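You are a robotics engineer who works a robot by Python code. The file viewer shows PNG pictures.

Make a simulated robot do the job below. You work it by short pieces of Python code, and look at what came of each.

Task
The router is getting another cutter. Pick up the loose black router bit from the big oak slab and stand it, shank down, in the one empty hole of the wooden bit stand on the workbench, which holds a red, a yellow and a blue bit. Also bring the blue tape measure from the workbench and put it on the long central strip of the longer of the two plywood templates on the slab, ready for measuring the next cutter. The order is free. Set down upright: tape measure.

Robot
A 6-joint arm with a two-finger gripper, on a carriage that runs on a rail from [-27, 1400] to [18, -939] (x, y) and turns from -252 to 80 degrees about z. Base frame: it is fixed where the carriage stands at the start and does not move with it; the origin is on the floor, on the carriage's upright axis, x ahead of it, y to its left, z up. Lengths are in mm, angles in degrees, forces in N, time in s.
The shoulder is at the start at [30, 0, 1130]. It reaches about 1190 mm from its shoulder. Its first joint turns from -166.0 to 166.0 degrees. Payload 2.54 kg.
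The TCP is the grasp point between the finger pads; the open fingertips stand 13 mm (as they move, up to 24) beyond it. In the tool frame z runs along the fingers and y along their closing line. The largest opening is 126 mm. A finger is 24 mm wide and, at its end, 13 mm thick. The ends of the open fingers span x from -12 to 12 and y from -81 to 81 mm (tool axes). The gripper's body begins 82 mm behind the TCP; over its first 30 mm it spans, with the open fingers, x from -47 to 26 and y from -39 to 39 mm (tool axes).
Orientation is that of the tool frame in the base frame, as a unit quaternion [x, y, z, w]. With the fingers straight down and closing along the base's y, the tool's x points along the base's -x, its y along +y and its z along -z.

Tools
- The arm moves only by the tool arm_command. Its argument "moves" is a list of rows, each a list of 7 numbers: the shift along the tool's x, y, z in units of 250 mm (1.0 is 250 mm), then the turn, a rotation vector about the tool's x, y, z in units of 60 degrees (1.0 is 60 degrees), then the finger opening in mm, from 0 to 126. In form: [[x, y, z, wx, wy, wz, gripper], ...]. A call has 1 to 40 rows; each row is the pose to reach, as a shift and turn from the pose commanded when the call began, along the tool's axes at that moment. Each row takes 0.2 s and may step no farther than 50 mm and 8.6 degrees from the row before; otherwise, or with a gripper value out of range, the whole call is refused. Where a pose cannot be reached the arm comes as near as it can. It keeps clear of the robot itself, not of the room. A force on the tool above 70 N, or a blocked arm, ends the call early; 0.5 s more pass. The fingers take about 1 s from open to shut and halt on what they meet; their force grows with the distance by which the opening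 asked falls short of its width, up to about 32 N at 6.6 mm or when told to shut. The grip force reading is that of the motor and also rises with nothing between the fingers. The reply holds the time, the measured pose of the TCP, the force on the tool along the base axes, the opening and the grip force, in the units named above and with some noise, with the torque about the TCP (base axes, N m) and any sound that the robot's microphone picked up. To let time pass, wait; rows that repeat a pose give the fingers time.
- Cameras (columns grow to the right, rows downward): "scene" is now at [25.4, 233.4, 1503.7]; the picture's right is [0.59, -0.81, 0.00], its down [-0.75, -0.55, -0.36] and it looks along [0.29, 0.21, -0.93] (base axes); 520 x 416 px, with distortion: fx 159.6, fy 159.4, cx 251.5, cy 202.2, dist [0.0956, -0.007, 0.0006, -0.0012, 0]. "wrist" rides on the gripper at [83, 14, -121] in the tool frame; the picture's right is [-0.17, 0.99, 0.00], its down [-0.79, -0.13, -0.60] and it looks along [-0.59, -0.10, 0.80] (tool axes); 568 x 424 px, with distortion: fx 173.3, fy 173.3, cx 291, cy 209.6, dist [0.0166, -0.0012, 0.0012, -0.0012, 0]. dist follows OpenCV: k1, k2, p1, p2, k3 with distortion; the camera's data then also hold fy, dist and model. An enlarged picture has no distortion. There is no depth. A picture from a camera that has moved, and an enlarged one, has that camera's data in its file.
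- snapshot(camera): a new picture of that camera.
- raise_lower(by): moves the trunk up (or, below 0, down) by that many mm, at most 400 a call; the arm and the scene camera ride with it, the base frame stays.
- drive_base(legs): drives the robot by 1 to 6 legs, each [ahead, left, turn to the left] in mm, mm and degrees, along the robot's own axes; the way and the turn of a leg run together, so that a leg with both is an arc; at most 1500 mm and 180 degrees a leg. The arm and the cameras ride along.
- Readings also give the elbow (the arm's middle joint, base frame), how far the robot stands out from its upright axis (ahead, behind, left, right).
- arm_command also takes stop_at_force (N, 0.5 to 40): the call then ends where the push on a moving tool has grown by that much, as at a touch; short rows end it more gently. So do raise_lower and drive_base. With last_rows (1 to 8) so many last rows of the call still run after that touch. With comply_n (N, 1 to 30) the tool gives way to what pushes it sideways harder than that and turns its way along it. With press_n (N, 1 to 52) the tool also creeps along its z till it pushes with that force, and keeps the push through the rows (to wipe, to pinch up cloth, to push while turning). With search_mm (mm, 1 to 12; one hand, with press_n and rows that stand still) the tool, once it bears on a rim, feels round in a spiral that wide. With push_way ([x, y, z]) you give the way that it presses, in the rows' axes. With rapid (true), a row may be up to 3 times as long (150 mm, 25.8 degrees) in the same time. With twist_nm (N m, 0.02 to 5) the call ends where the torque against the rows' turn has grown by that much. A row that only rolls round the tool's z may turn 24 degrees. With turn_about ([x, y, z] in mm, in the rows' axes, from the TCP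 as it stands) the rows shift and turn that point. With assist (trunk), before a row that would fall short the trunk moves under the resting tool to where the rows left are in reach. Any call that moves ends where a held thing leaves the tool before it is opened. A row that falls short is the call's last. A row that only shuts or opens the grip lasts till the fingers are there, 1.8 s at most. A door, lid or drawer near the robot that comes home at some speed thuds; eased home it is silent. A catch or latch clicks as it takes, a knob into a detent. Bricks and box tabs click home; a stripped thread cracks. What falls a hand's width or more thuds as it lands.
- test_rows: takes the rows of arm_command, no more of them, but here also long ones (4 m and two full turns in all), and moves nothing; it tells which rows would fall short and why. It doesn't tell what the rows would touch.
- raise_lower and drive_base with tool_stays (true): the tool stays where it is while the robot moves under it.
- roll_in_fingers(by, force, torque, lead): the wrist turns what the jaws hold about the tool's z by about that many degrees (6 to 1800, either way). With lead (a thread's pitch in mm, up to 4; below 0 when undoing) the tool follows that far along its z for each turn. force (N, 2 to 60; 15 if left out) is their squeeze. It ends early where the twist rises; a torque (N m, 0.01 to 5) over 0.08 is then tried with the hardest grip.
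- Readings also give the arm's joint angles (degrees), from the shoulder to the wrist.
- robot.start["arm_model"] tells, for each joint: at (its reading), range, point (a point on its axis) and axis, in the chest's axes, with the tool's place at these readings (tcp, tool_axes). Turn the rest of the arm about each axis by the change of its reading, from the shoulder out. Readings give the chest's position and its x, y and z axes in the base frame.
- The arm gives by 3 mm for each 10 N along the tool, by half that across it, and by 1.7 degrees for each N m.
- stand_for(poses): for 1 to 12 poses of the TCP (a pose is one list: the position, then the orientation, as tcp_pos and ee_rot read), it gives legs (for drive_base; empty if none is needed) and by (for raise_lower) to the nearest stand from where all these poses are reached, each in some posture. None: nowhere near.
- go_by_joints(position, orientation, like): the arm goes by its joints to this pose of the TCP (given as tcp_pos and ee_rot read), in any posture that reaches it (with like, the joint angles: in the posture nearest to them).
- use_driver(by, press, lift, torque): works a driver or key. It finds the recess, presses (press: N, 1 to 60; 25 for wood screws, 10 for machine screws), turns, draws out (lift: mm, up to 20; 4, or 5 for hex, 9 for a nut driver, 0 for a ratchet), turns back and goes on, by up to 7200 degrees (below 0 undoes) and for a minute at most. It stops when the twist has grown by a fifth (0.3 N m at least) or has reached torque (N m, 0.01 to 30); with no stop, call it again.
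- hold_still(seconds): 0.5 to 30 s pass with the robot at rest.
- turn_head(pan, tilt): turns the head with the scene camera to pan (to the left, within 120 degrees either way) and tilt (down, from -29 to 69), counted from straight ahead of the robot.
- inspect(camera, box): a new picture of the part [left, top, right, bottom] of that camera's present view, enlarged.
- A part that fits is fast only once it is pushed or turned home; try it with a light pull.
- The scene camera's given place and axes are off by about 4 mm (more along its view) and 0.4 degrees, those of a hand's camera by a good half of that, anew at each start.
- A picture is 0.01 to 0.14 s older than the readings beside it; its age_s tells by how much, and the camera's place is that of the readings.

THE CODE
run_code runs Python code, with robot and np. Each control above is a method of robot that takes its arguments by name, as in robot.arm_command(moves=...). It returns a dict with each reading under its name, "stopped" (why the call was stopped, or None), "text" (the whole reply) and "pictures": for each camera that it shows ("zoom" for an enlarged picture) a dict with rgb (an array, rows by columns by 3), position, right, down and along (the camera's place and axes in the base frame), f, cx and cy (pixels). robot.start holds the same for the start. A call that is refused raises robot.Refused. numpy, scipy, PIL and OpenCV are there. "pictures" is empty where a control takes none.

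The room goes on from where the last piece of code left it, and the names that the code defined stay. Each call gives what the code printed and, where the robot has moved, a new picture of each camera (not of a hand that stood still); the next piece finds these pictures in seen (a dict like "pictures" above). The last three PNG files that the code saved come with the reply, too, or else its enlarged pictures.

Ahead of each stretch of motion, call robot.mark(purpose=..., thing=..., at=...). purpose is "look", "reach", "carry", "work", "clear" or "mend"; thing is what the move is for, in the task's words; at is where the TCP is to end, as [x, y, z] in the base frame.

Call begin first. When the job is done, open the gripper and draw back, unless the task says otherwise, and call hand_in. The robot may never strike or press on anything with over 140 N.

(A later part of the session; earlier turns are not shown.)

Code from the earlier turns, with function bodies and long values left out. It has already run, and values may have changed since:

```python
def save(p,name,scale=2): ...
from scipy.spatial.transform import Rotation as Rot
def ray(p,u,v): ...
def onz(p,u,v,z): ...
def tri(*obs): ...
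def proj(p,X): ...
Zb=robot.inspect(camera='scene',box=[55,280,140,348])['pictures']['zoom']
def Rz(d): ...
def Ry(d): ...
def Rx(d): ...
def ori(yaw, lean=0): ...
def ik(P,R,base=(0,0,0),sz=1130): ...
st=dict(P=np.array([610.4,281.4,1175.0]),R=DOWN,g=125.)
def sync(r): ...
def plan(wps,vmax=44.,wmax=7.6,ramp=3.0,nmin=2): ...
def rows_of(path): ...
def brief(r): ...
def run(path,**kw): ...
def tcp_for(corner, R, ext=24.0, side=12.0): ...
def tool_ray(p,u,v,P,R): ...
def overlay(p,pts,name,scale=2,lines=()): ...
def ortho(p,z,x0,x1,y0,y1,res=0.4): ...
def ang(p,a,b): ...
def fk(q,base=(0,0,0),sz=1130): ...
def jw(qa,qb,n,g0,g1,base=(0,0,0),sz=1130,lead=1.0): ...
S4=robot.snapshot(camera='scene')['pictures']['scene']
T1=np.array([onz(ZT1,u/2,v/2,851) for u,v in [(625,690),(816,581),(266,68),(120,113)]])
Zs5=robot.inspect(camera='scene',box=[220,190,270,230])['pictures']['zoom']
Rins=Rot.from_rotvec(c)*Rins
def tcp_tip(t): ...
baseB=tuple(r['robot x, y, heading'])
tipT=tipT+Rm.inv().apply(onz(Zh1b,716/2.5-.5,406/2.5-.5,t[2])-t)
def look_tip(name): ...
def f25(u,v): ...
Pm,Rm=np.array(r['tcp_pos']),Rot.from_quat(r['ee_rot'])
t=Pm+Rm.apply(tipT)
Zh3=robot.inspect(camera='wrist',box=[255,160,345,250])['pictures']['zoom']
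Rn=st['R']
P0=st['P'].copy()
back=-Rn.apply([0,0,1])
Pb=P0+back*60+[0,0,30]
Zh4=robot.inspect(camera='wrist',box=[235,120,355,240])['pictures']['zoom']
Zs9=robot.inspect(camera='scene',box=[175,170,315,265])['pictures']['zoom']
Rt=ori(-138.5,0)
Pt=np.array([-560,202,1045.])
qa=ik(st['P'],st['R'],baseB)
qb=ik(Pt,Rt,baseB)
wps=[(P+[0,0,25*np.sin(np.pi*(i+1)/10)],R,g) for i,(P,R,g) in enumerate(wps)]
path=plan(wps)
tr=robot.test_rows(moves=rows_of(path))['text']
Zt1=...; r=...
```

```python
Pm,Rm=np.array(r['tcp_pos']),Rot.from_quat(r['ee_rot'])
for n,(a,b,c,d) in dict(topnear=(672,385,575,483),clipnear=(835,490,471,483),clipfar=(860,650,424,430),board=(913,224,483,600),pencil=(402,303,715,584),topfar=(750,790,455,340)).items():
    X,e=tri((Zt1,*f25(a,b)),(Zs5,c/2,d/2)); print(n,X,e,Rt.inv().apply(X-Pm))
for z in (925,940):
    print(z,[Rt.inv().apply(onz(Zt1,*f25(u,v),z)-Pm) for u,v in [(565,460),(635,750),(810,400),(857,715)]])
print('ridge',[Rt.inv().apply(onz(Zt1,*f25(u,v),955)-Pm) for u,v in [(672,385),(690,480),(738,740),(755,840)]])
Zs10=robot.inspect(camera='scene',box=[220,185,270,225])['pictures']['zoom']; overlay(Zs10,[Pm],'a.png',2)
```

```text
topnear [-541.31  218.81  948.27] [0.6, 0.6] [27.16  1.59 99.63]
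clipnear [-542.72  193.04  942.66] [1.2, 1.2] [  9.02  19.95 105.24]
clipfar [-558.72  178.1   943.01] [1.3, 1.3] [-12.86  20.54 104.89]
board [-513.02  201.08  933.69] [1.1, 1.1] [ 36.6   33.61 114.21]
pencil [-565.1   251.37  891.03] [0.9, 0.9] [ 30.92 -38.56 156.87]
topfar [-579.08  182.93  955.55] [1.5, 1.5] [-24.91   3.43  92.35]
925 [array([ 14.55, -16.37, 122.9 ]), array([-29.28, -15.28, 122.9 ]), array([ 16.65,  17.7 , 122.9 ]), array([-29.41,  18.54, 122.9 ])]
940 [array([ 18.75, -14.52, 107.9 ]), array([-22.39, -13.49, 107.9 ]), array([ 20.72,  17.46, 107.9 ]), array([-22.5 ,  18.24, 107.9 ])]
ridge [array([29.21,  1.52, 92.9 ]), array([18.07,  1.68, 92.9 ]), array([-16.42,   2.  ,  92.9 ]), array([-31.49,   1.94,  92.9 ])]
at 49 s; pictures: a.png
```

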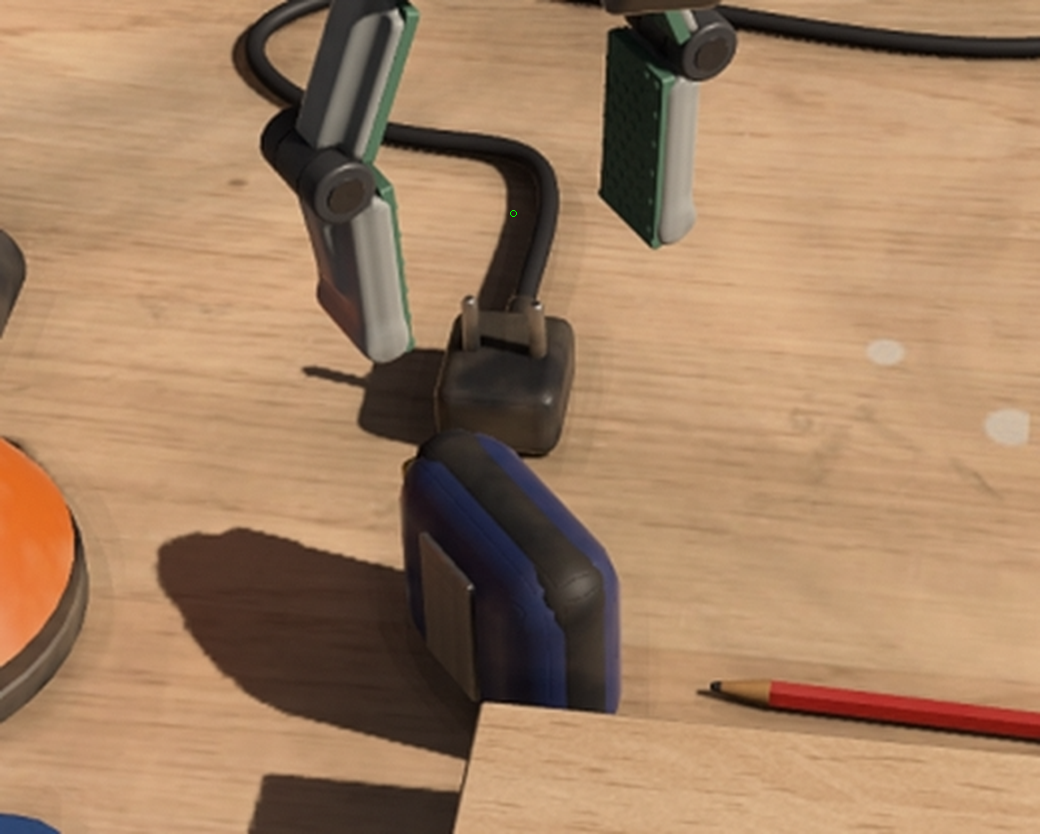

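```python
Pt2=Pm+Rt.apply([-1.5,3.5,0]); Pt2[2]=933
Pcmd=Pt2+(st['P']-Pm)*[0.5,0.5,0.5]
robot.mark(purpose='reach',thing='blue tape measure',at=[float(x) for x in Pt2])
mid=Pcmd.copy(); mid[2]=990
r=run(plan([(mid,Rt,62),(Pcmd,Rt,58)],vmax=26))
Zt2=robot.inspect(camera='wrist',box=[215,130,375,290])['pictures']['zoom']; save(Zt2,'a.png',2)
Zs11=robot.inspect(camera='scene',box=[220,185,270,225])['pictures']['zoom']; save(Zs11,'b.png',2)
```

```text
{'stopped': None, 'time_s': 51.2, 'tcp_pos': [-561.2, 197.1, 934.7], 'ee_rot': [0.935, 0.354, -0.001, 0.002], 'force': [-0.3, 0.6, -0.4], 'moment': [-0.01, -0.02, 0.02], 'opening': 56.5, 'gripper_force': 0.1, 'joint angles': [-0.3, 34.0, 0.0, 143.2, 0.4, 89.9, -13.0], 'robot x, y, heading': [-8.4, 495.1, -151.9], 'trunk travel left (down, up)': [-350.0, 140.0]}
  > joints allow a turn about the tool's z of: [180.0, -160.0]
at 51 s; pictures: scene, wrist, a.png, b.png
```

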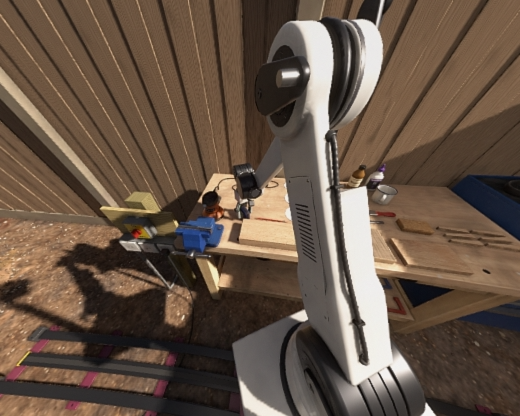

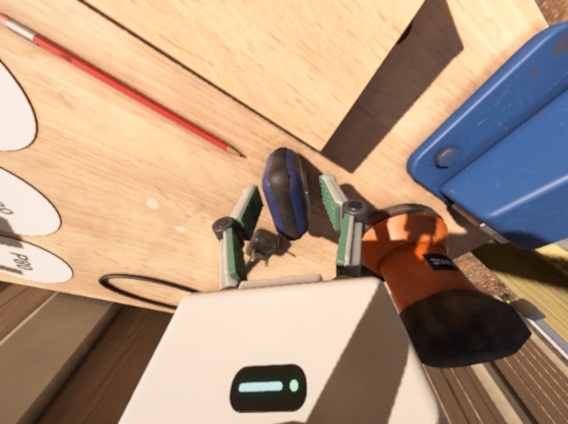

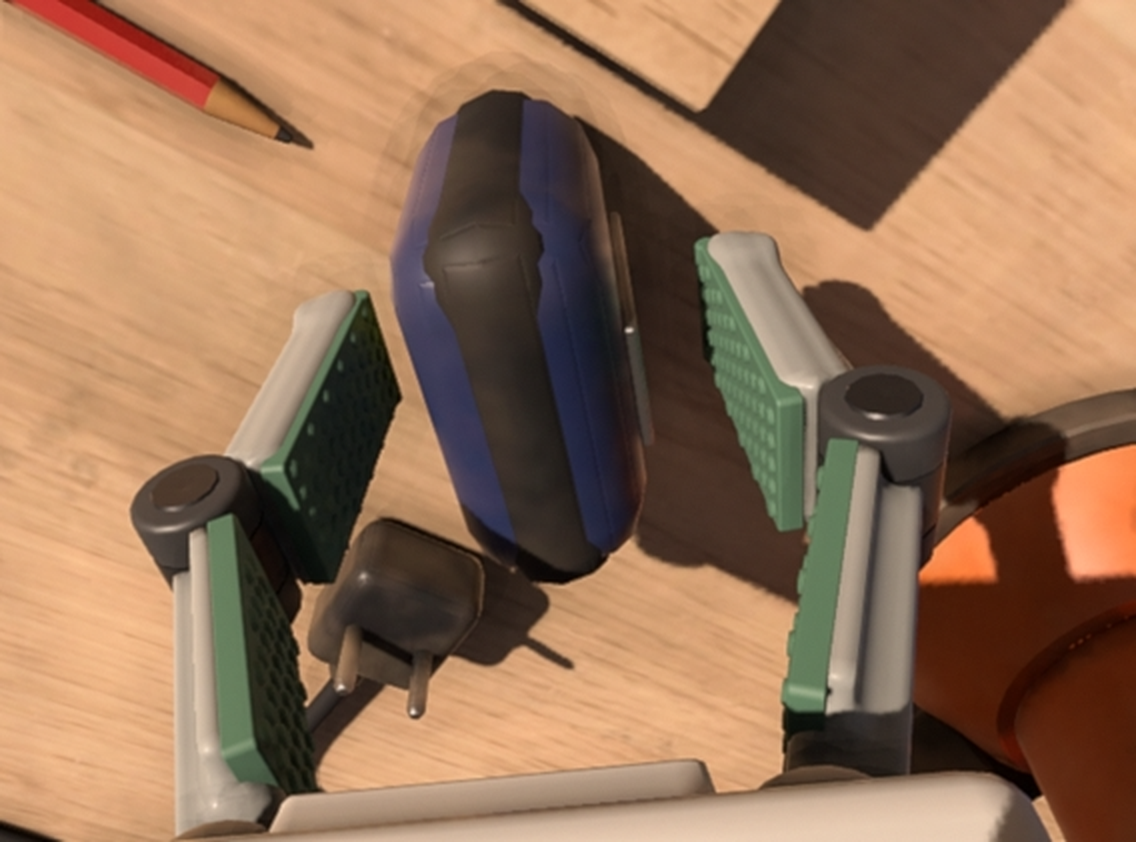

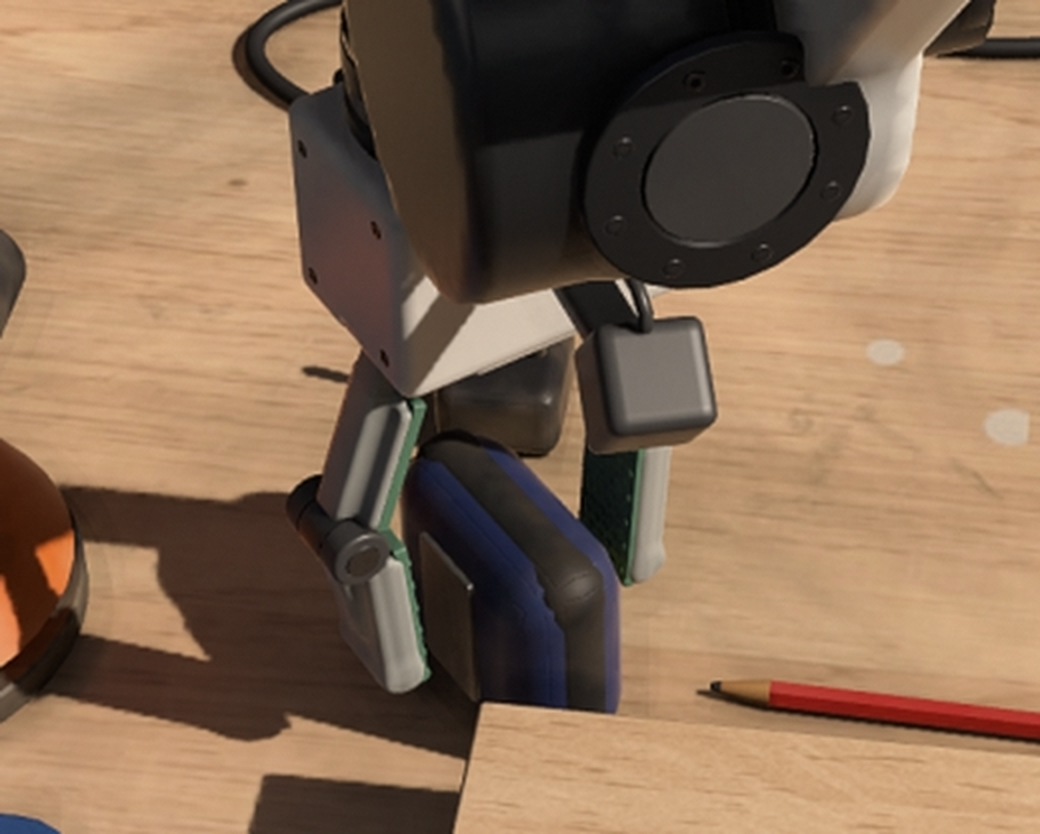

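```python
robot.mark(purpose='reach',thing='blue tape measure',at=[float(x) for x in st['P']])
r=run([(st['P'],Rt,0)])
Gt=(np.array(r['tcp_pos']),Rot.from_quat(r['ee_rot']))
Zt3=robot.inspect(camera='wrist',box=[215,130,375,290])['pictures']['zoom']; save(Zt3,'a.png',1.5)
if 25<r['opening']<42:
    Pu=st['P']+[0,0,225]
    robot.mark(purpose='carry',thing='blue tape measure',at=[float(x) for x in Pu])
    r=run(plan([(Pu,Rt,0)],vmax=38))
    Zt4=robot.inspect(camera='wrist',box=[215,130,375,290])['pictures']['zoom']; save(Zt4,'b.png',1.5)
    Wu=robot.snapshot(camera='wrist')['pictures']['wrist']; save(Wu,'c.png',2.5)
```

```text
{'stopped': None, 'time_s': 52.0, 'tcp_pos': [-561.1, 197.1, 934.7], 'ee_rot': [0.935, 0.354, -0.001, 0.002], 'force': [0.3, 0.1, 0.3], 'moment': [0.02, -0.06, -0.01], 'opening': 33.0, 'gripper_force': 32.3, 'joint angles': [-0.3, 34.0, 0.0, 143.2, 0.4, 89.9, -13.0], 'robot x, y, heading': [-8.4, 495.1, -151.9], 'trunk travel left (down, up)': [-350.0, 140.0]}
  > mean force: [0.13, 0.19, 0.02]
  > joints allow a turn about the tool's z of: [180.0, -160.0]
{'stopped': None, 'time_s': 54.3, 'tcp_pos': [-560.6, 198.8, 1159.6], 'ee_rot': [0.935, 0.354, -0.001, 0.002], 'force': [-0.7, 1.0, -2.8], 'moment': [0.01, 0.03, 0.0], 'opening': 33.0, 'gripper_force': 31.8, 'joint angles': [-0.3, 15.4, 0.0, 113.7, 0.3, 89.9, -13.0], 'robot x, y, heading': [-8.4, 495.1, -151.9], 'trunk travel left (down, up)': [-350.0, 140.0]}
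  > joints allow a turn about the tool's z of: [180.0, -160.0]
at 54 s; pictures: scene, wrist, a.png, b.png, c.png
```

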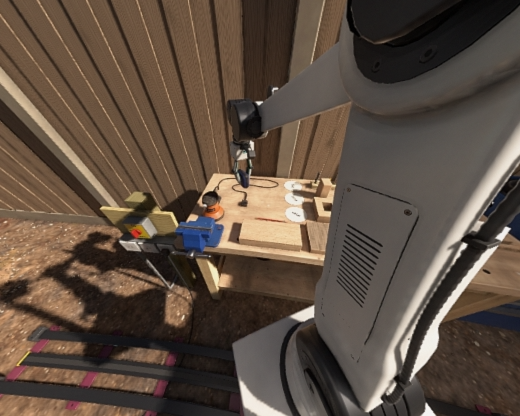

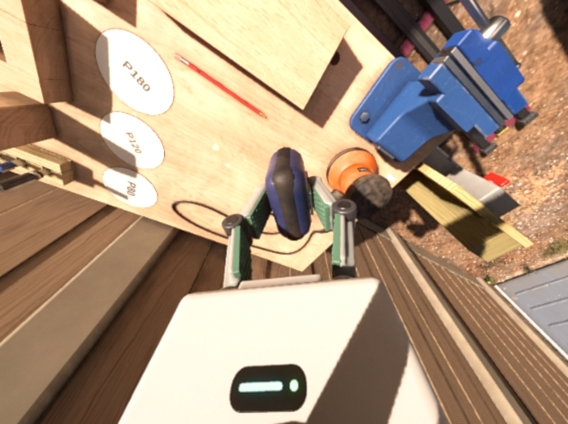

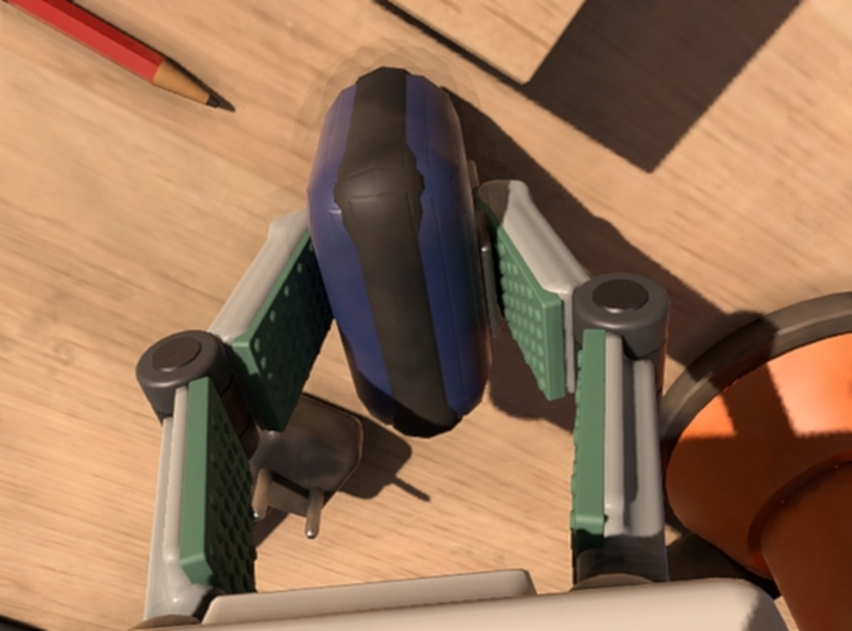

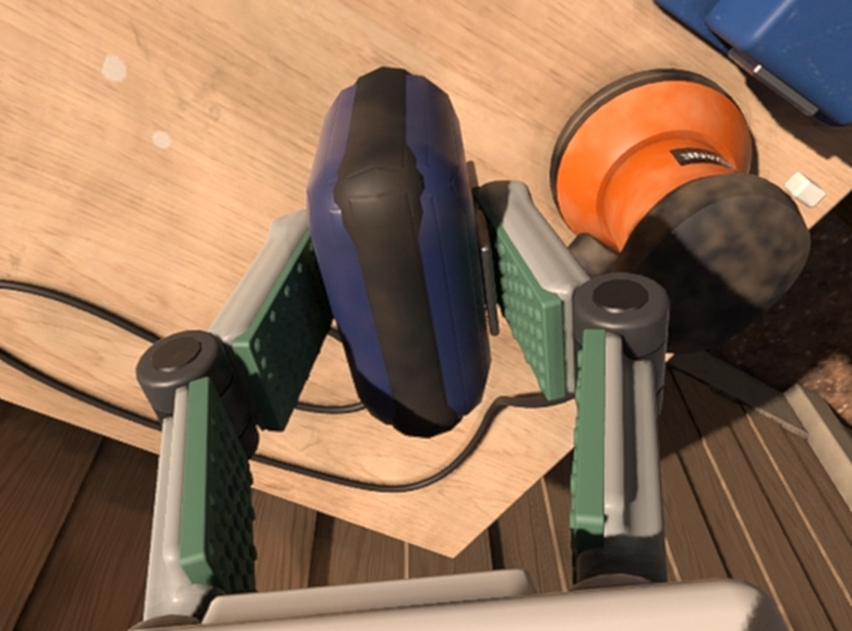

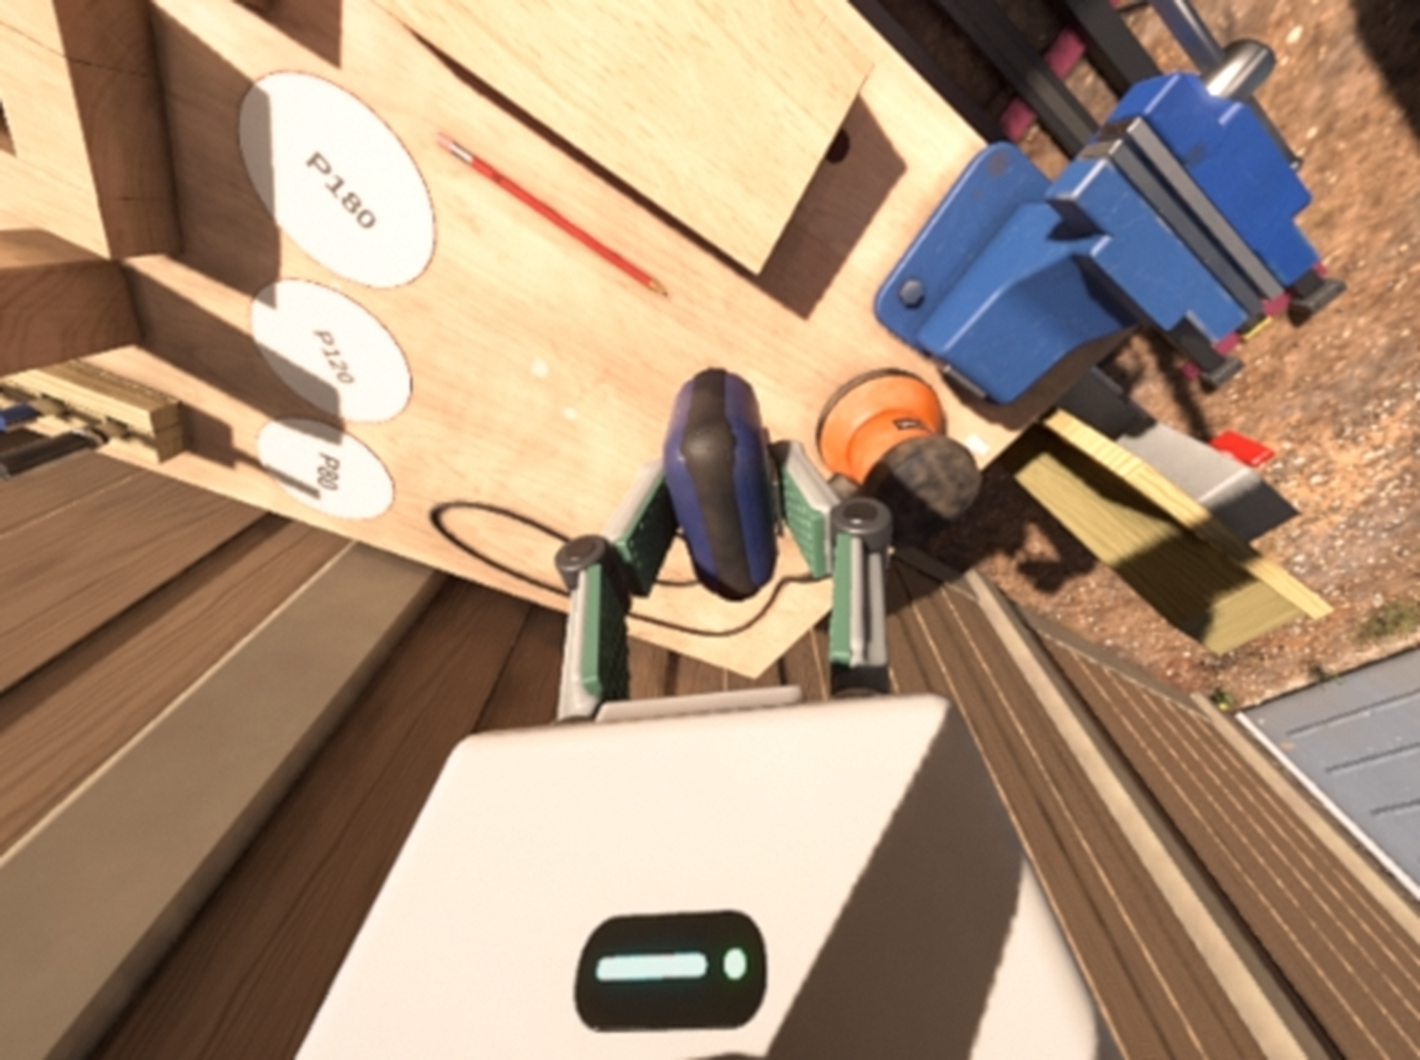

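```python
Xv,e=tri((Wu,1138/2.5,125/2.5),(Zs9,335/2.5,622/2.5)); print('vice',Xv,e,np.hypot(Xv[0]+8,Xv[1]-495))
Xb,e=tri((Wu,1328/2.5,608/2.5),(S4,102,207)); print('board',Xb,e,np.hypot(Xb[0]+8,Xb[1]-495))
Zst=robot.inspect(camera='wrist',box=[0,135,90,200])['pictures']['zoom']; save(Zst,'a.png',1.5)
if Xv[2]<1075:
    h=-151.9; turn=144.; h2=np.radians(h+turn); dw=np.array([9.5,-490.])
    leg=[float(dw@[np.cos(h2),np.sin(h2)]),float(dw@[-np.sin(h2),np.cos(h2)]),0]
    robot.mark(purpose='carry',thing='blue tape measure',at=[620,-80,1160])
    r=robot.drive_base(legs=[[0,0,turn],leg]); brief(r); sync(r)
```

```text
vice [-372.92   98.3  1015.88] [0.8, 0.8] 539.0087943427291
board [-456.73 -458.91  976.3 ] [5.3, 5.3] 1054.183293892349
{'stopped': None, 'time_s': 63.2, 'tcp_pos': [616.9, -104.2, 1159.2], 'ee_rot': [-0.021, 1.0, 0.001, 0.001], 'force': [-0.2, -0.5, -1.7], 'moment': [-0.02, 0.02, -0.02], 'opening': 33.0, 'gripper_force': 32.0, 'joint angles': [-0.4, 15.5, 0.0, 113.7, 0.1, 90.0, -12.9], 'robot x, y, heading': [-1.4, 10.0, -10.7], 'trunk travel left (down, up)': [-350.0, 140.0]}
at 63 s; pictures: scene, wrist, a.png
```

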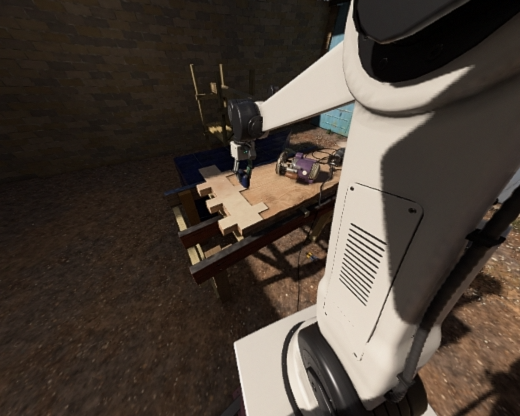

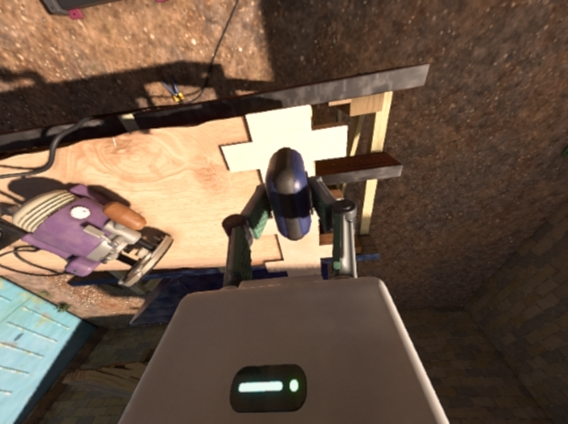

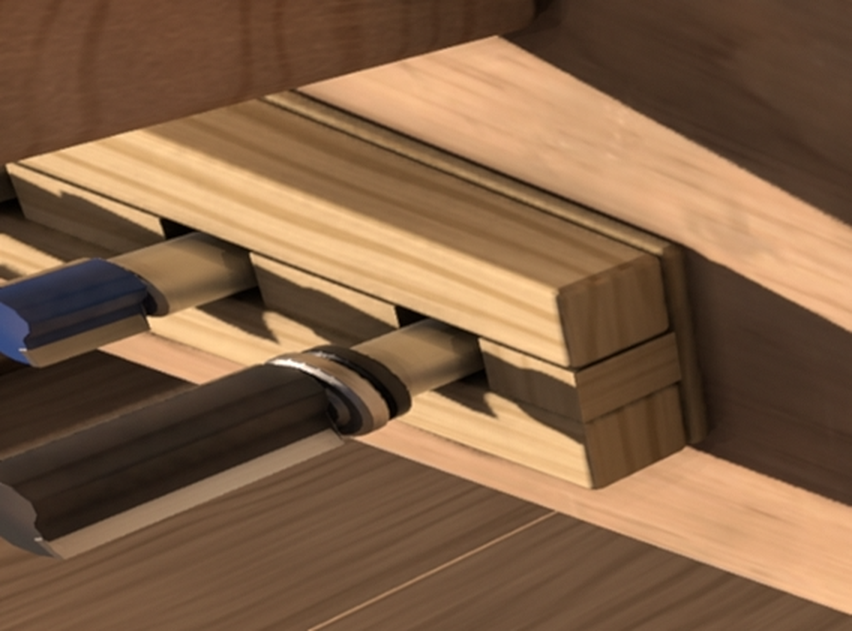

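```python
Wp=seen['wrist']; baseC=tuple(r['robot x, y, heading'])
print([onz(Wp,u,v,850) for u,v in [(245,114.5),(311,104.5),(311.5,130),(259,168)]])
Rp=ori(-0.7,0)
Pp=np.array([930,-124,898.])
print(ik(Pp,Rp,baseC),ik(Pp+[0,0,100],Rp,baseC))
path=plan([([850,-120,1040],Rp,0),(Pp+[0,0,18],Rp,0)],vmax=40)
tr=robot.test_rows(moves=rows_of(path))['text']; print(len(path),tr)
if 'every row' in tr:
    robot.mark(purpose='carry',thing='blue tape measure',at=[float(x) for x in Pp])
    r=run(path)
    Zp1=robot.inspect(camera='wrist',box=[150,60,430,290])['pictures']['zoom']
    overlay(Zp1,[],'a.png',2.5,[np.array([T1[1]+(T1[2]-T1[1])*k for k in np.linspace(.3,.8,10)]),np.array([T1[0]+(T1[3]-T1[0])*k for k in np.linspace(.3,.8,10)])])
    Sx=robot.snapshot(camera='scene')['pictures']['scene']; c=proj(Sx,Pp)[0]
    Zp2=robot.inspect(camera='scene',box=[int(c[0]-35),int(c[1]-28),int(c[0]+35),int(c[1]+28)])['pictures']['zoom']; save(Zp2,'b.png',2)
```

```text
[array([ 581.84, -199.31,  850.  ]), array([580.37, -55.4 , 850.  ]), array([630.53, -56.87, 850.  ]), array([ 706.11, -197.78,  850.  ])]
[ -2.6   71.1  109.99   0.    90.    -7.4 ] [ -2.6   65.38 101.54   0.    90.    -7.4 ]
14 every row is in reach
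{'stopped': None, 'time_s': 66.5, 'tcp_pos': [930.6, -124.3, 915.1], 'ee_rot': [0.008, 1.0, 0.0, 0.0], 'force': [0.6, 0.5, -1.9], 'moment': [-0.01, 0.02, 0.04], 'opening': 33.0, 'gripper_force': 31.7, 'joint angles': [-2.8, 69.8, 0.0, 108.8, -0.1, 90.0, -7.2], 'robot x, y, heading': [-1.4, 9.5, -10.7], 'trunk travel left (down, up)': [-350.0, 140.0]}
  > joints allow a turn about the tool's z of: [180.0, -160.0]
at 66 s; pictures: scene, wrist, a.png, b.png
```

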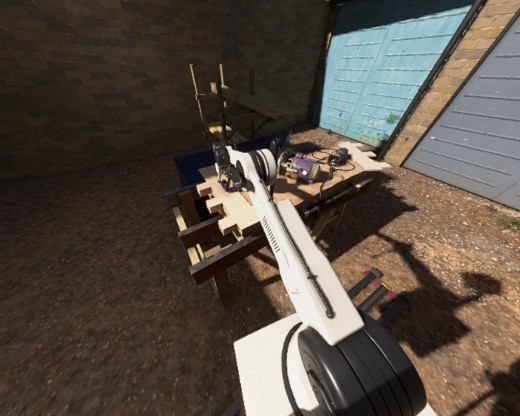

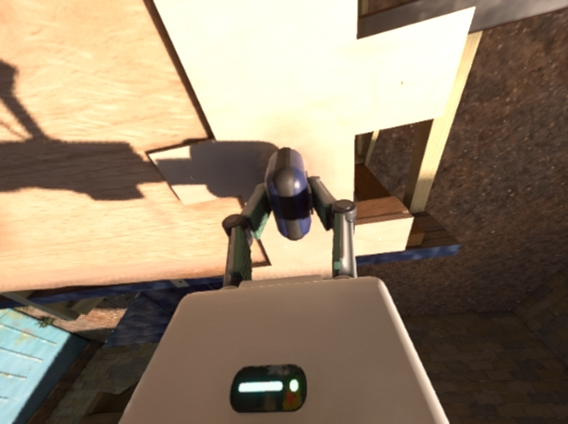

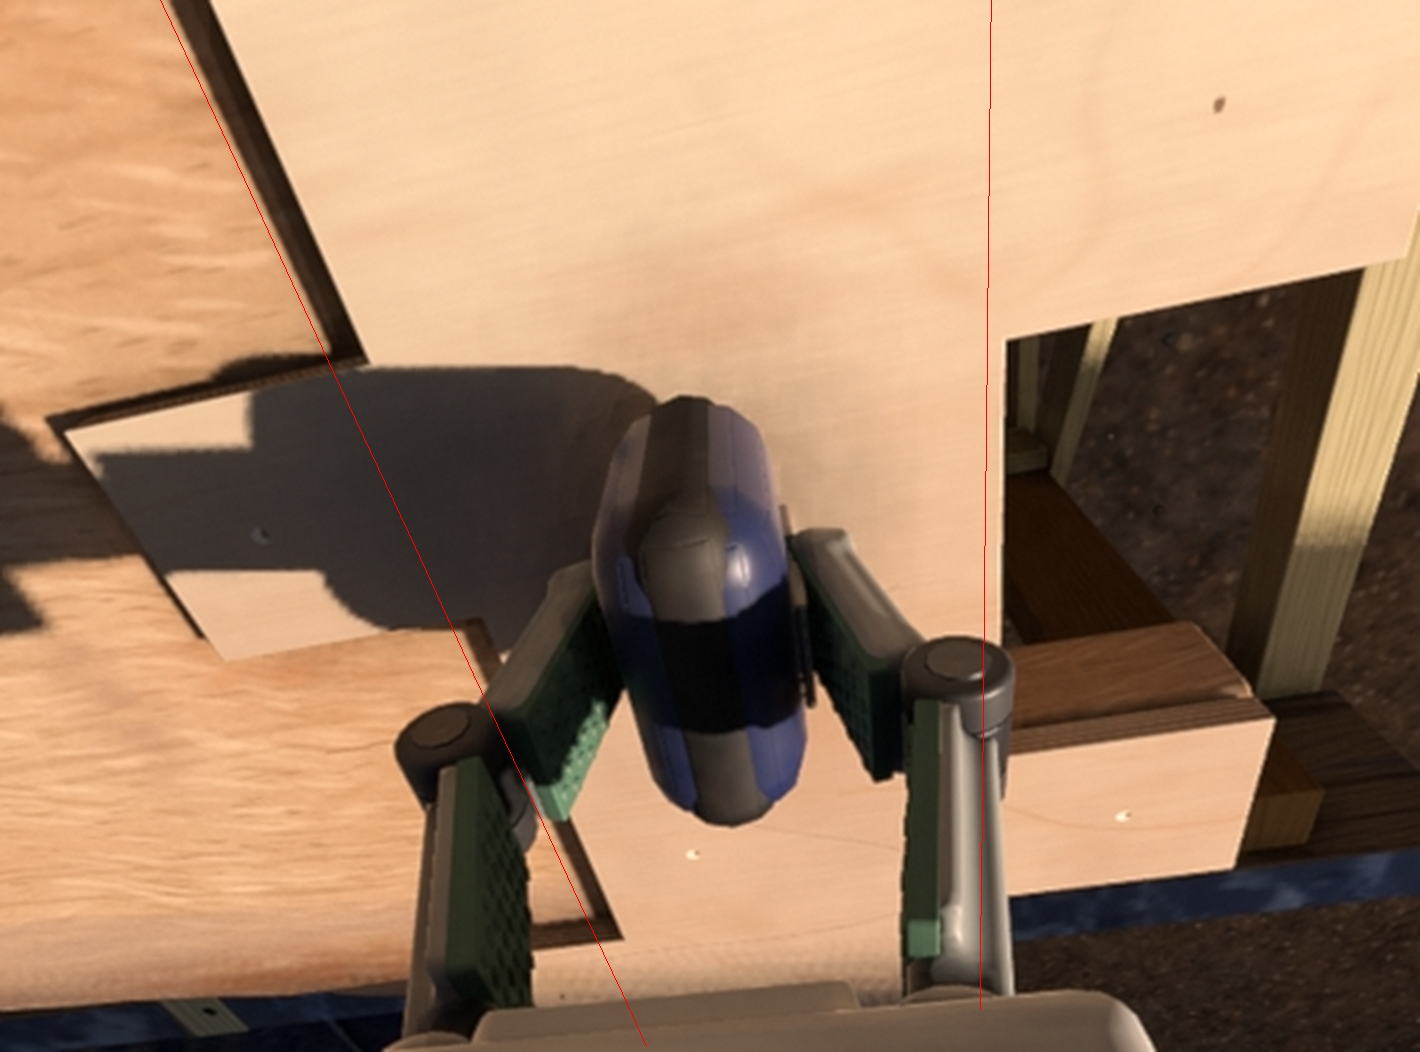

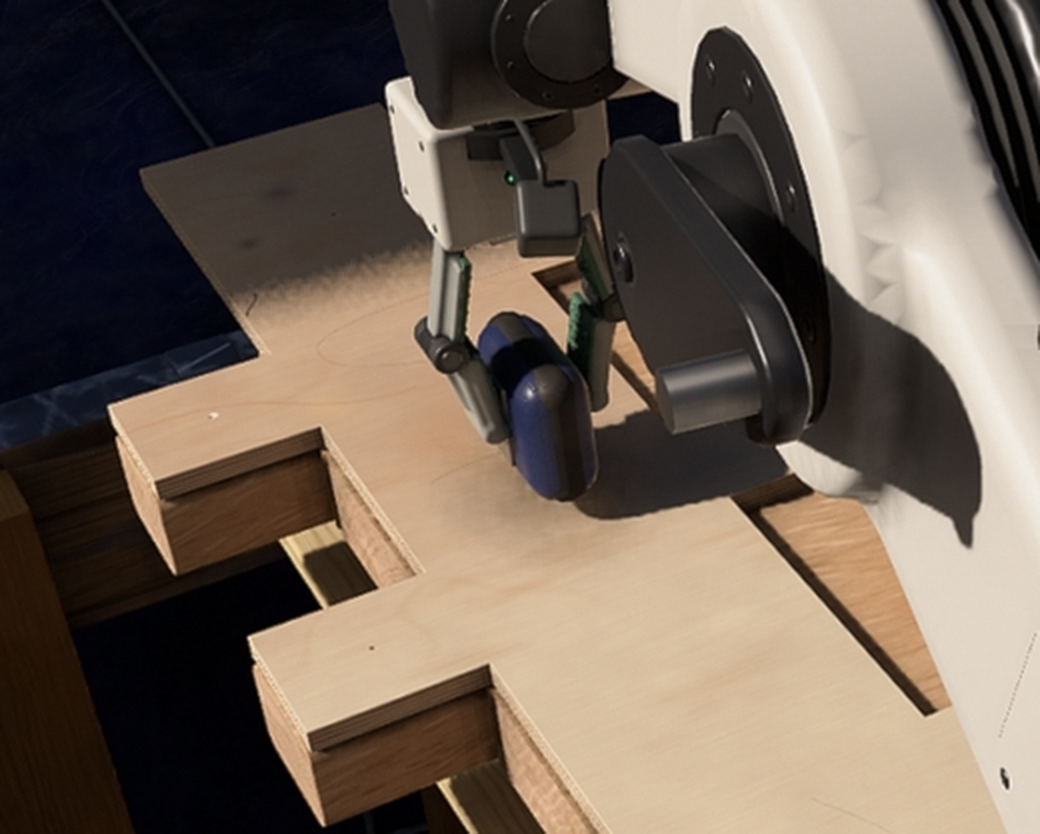

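```python
P0=st['P'].copy()
path=[(P0+[0,0,-dz],Rp,0) for dz in (4,8.5,12.5,15.5,18,20.5,23,25,27)]
robot.mark(purpose='carry',thing='blue tape measure',at=[930,-124,898])
r=run(path,stop_at_force=4)
Zp3=robot.inspect(camera='scene',box=[int(c[0]-22),int(c[1]-18),int(c[0]+22),int(c[1]+18)])['pictures']['zoom']; save(Zp3,'a.png',2)
Zp4=robot.inspect(camera='wrist',box=[215,130,375,290])['pictures']['zoom']; save(Zp4,'b.png',1.5)
```

```text
{'stopped': "stopped in row 5: the force on the tool changed by as much as was asked; the commanded pose now lies on the row's line, as far along as the tool got", 'time_s': 68.0, 'tcp_pos': [930.9, -124.6, 904.8], 'ee_rot': [0.008, 1.0, 0.0, 0.0], 'force': [-0.2, -0.8, -1.4], 'moment': [-0.01, -0.01, 0.02], 'opening': 33.0, 'gripper_force': 31.7, 'joint angles': [-2.8, 70.5, 0.0, 109.7, -0.1, 90.0, -7.1], 'robot x, y, heading': [-1.4, 9.5, -10.7], 'trunk travel left (down, up)': [-350.0, 140.0]}
  > joints allow a turn about the tool's z of: [180.0, -160.0]
  > stopped in row 5: the force on the tool changed by as much as was asked; the commanded pose now lies on the row's line, as far along as the tool got
at 68 s; pictures: scene, wrist, a.png, b.png
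```

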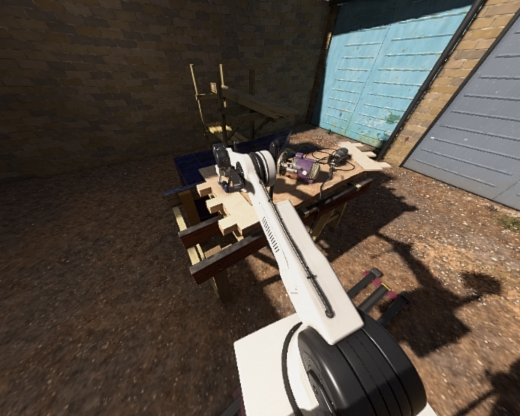

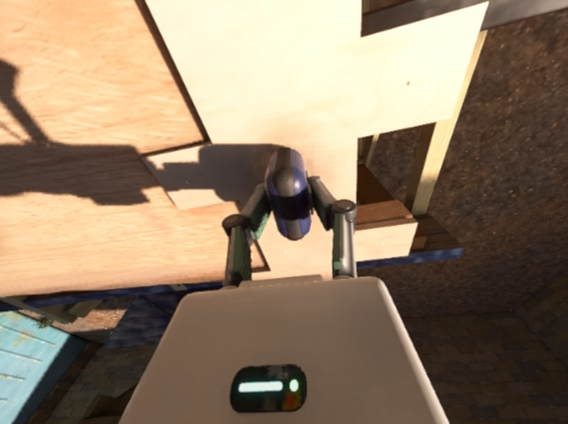

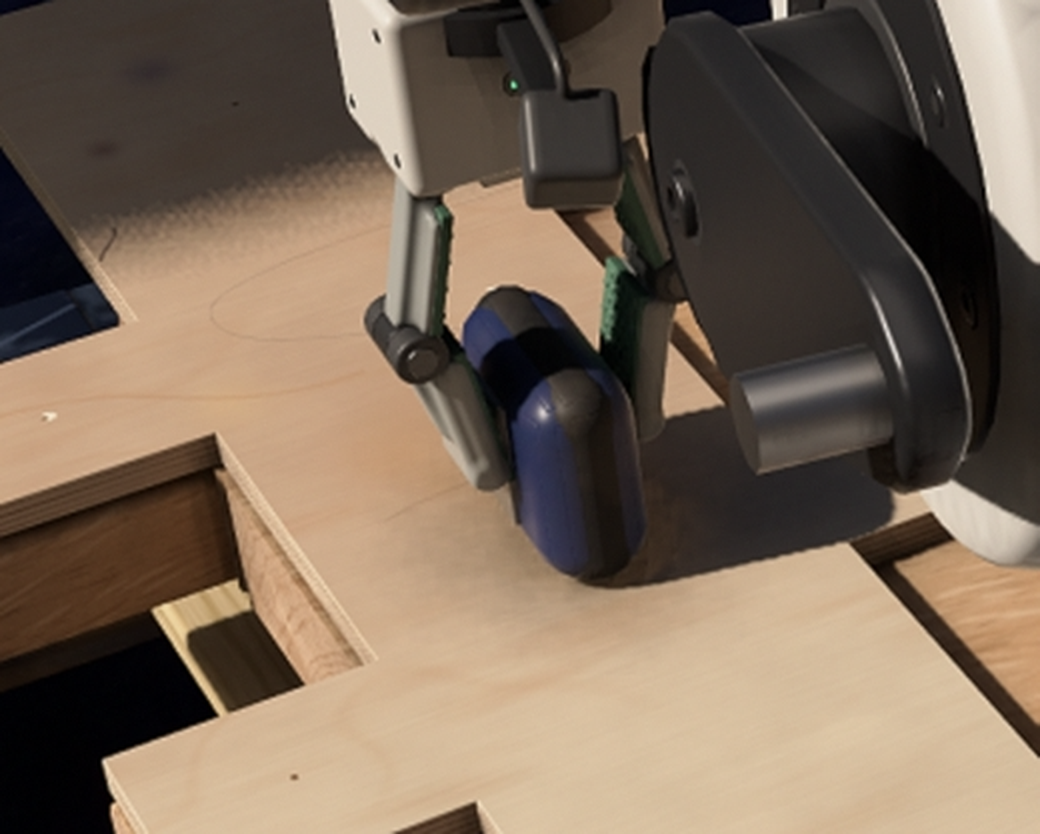

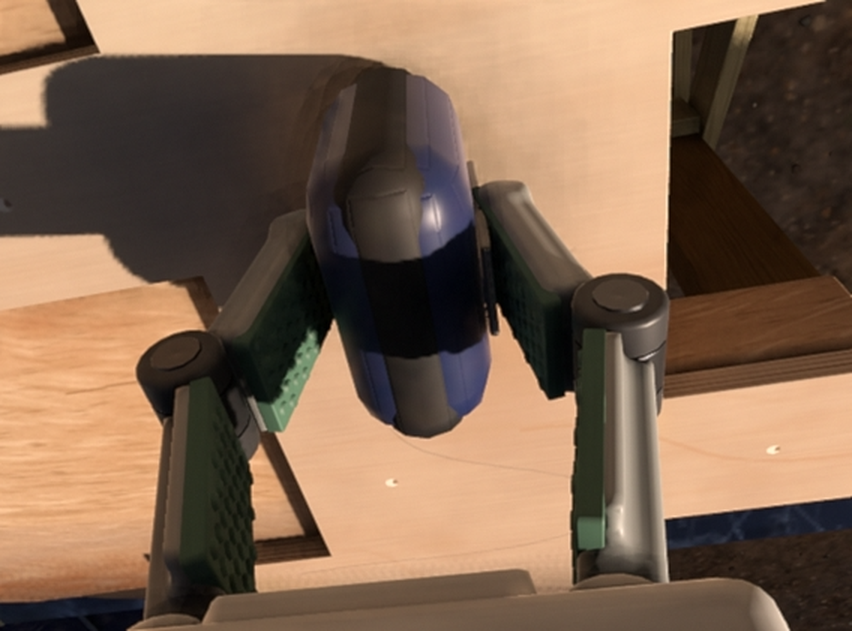

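```python
P0=st['P'].copy(); Rn=st['R']
Pe=P0+[-90,0,170]
robot.mark(purpose='clear',thing='blue tape measure',at=[float(x) for x in Pe])
Pq=P0+[0,0,-0.5]
path=[(Pq,Rn,36),(Pq,Rn,46),(Pq,Rn,58),(Pq,Rn,66)]
st['g']=66
path+=plan([(P0+[0,0,65],Rn,72),(Pe,Rn,90)],vmax=32)
r=run(path)
We=robot.snapshot(camera='wrist')['pictures']['wrist']; c2=proj(We,[931,-124,885])[0]
Ze1=robot.inspect(camera='wrist',box=[int(c2[0]-80),int(c2[1]-60),int(c2[0]+80),int(c2[1]+60)])['pictures']['zoom']; save(Ze1,'a.png',2)
Ze2=robot.inspect(camera='scene',box=[int(c[0]-35),int(c[1]-28),int(c[0]+35),int(c[1]+28)])['pictures']['zoom']; save(Ze2,'b.png',2)
```

```text
{'stopped': None, 'time_s': 71.8, 'tcp_pos': [840.5, -122.8, 1074.8], 'ee_rot': [0.007, 1.0, 0.001, 0.0], 'force': [-0.4, 0.4, -0.3], 'moment': [-0.03, 0.0, 0.02], 'opening': 87.8, 'gripper_force': 0.4, 'joint angles': [-1.9, 47.1, 0.0, 107.5, 0.1, 90.0, -8.2], 'robot x, y, heading': [-1.4, 9.5, -10.7], 'trunk travel left (down, up)': [-350.0, 140.0]}
  > joints allow a turn about the tool's z of: [180.0, -160.0]
at 72 s; pictures: scene, wrist, a.png, b.png
```

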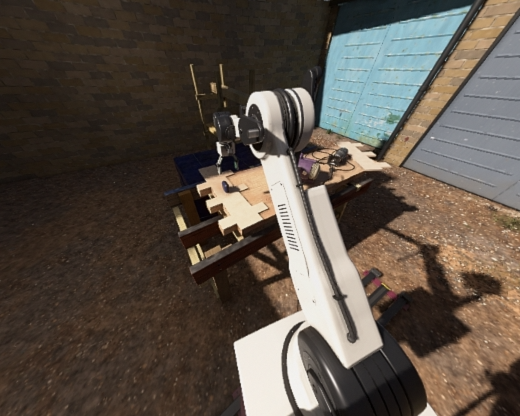

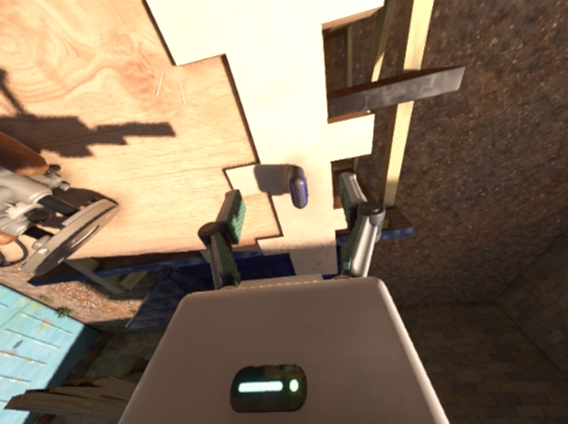

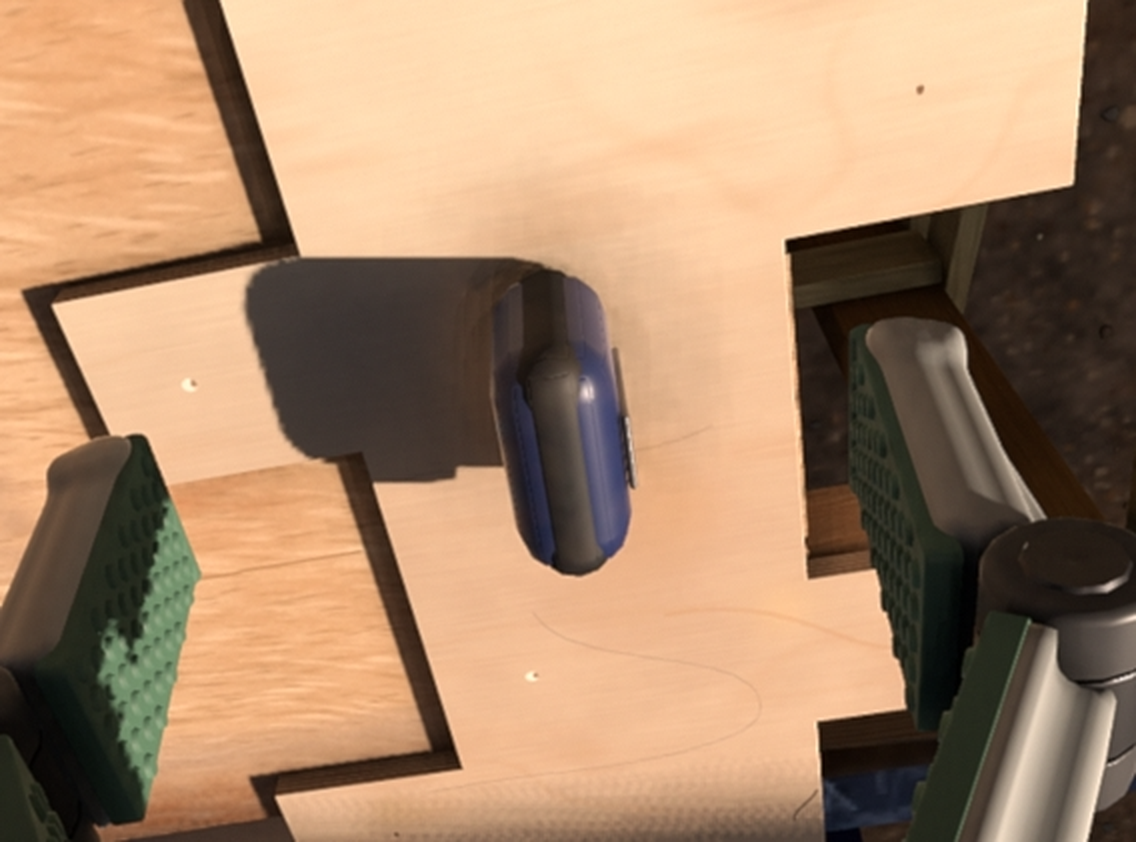

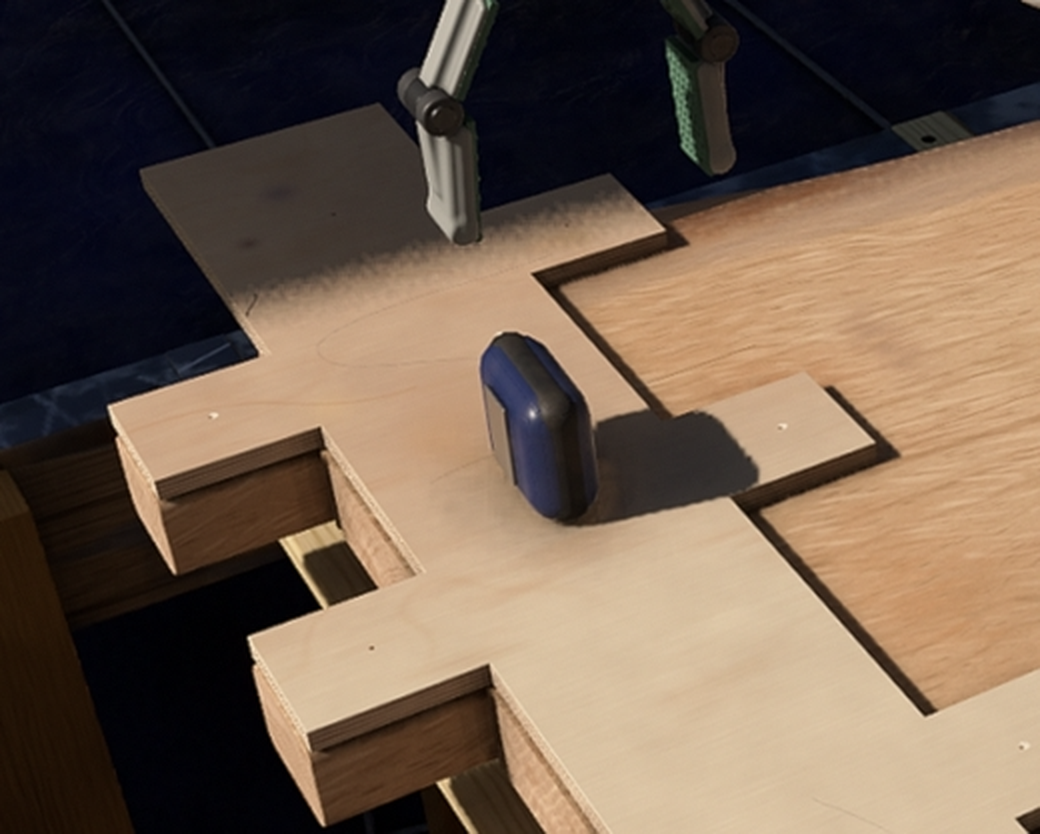

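Request:
hand_in()

```text
Handed in.
```

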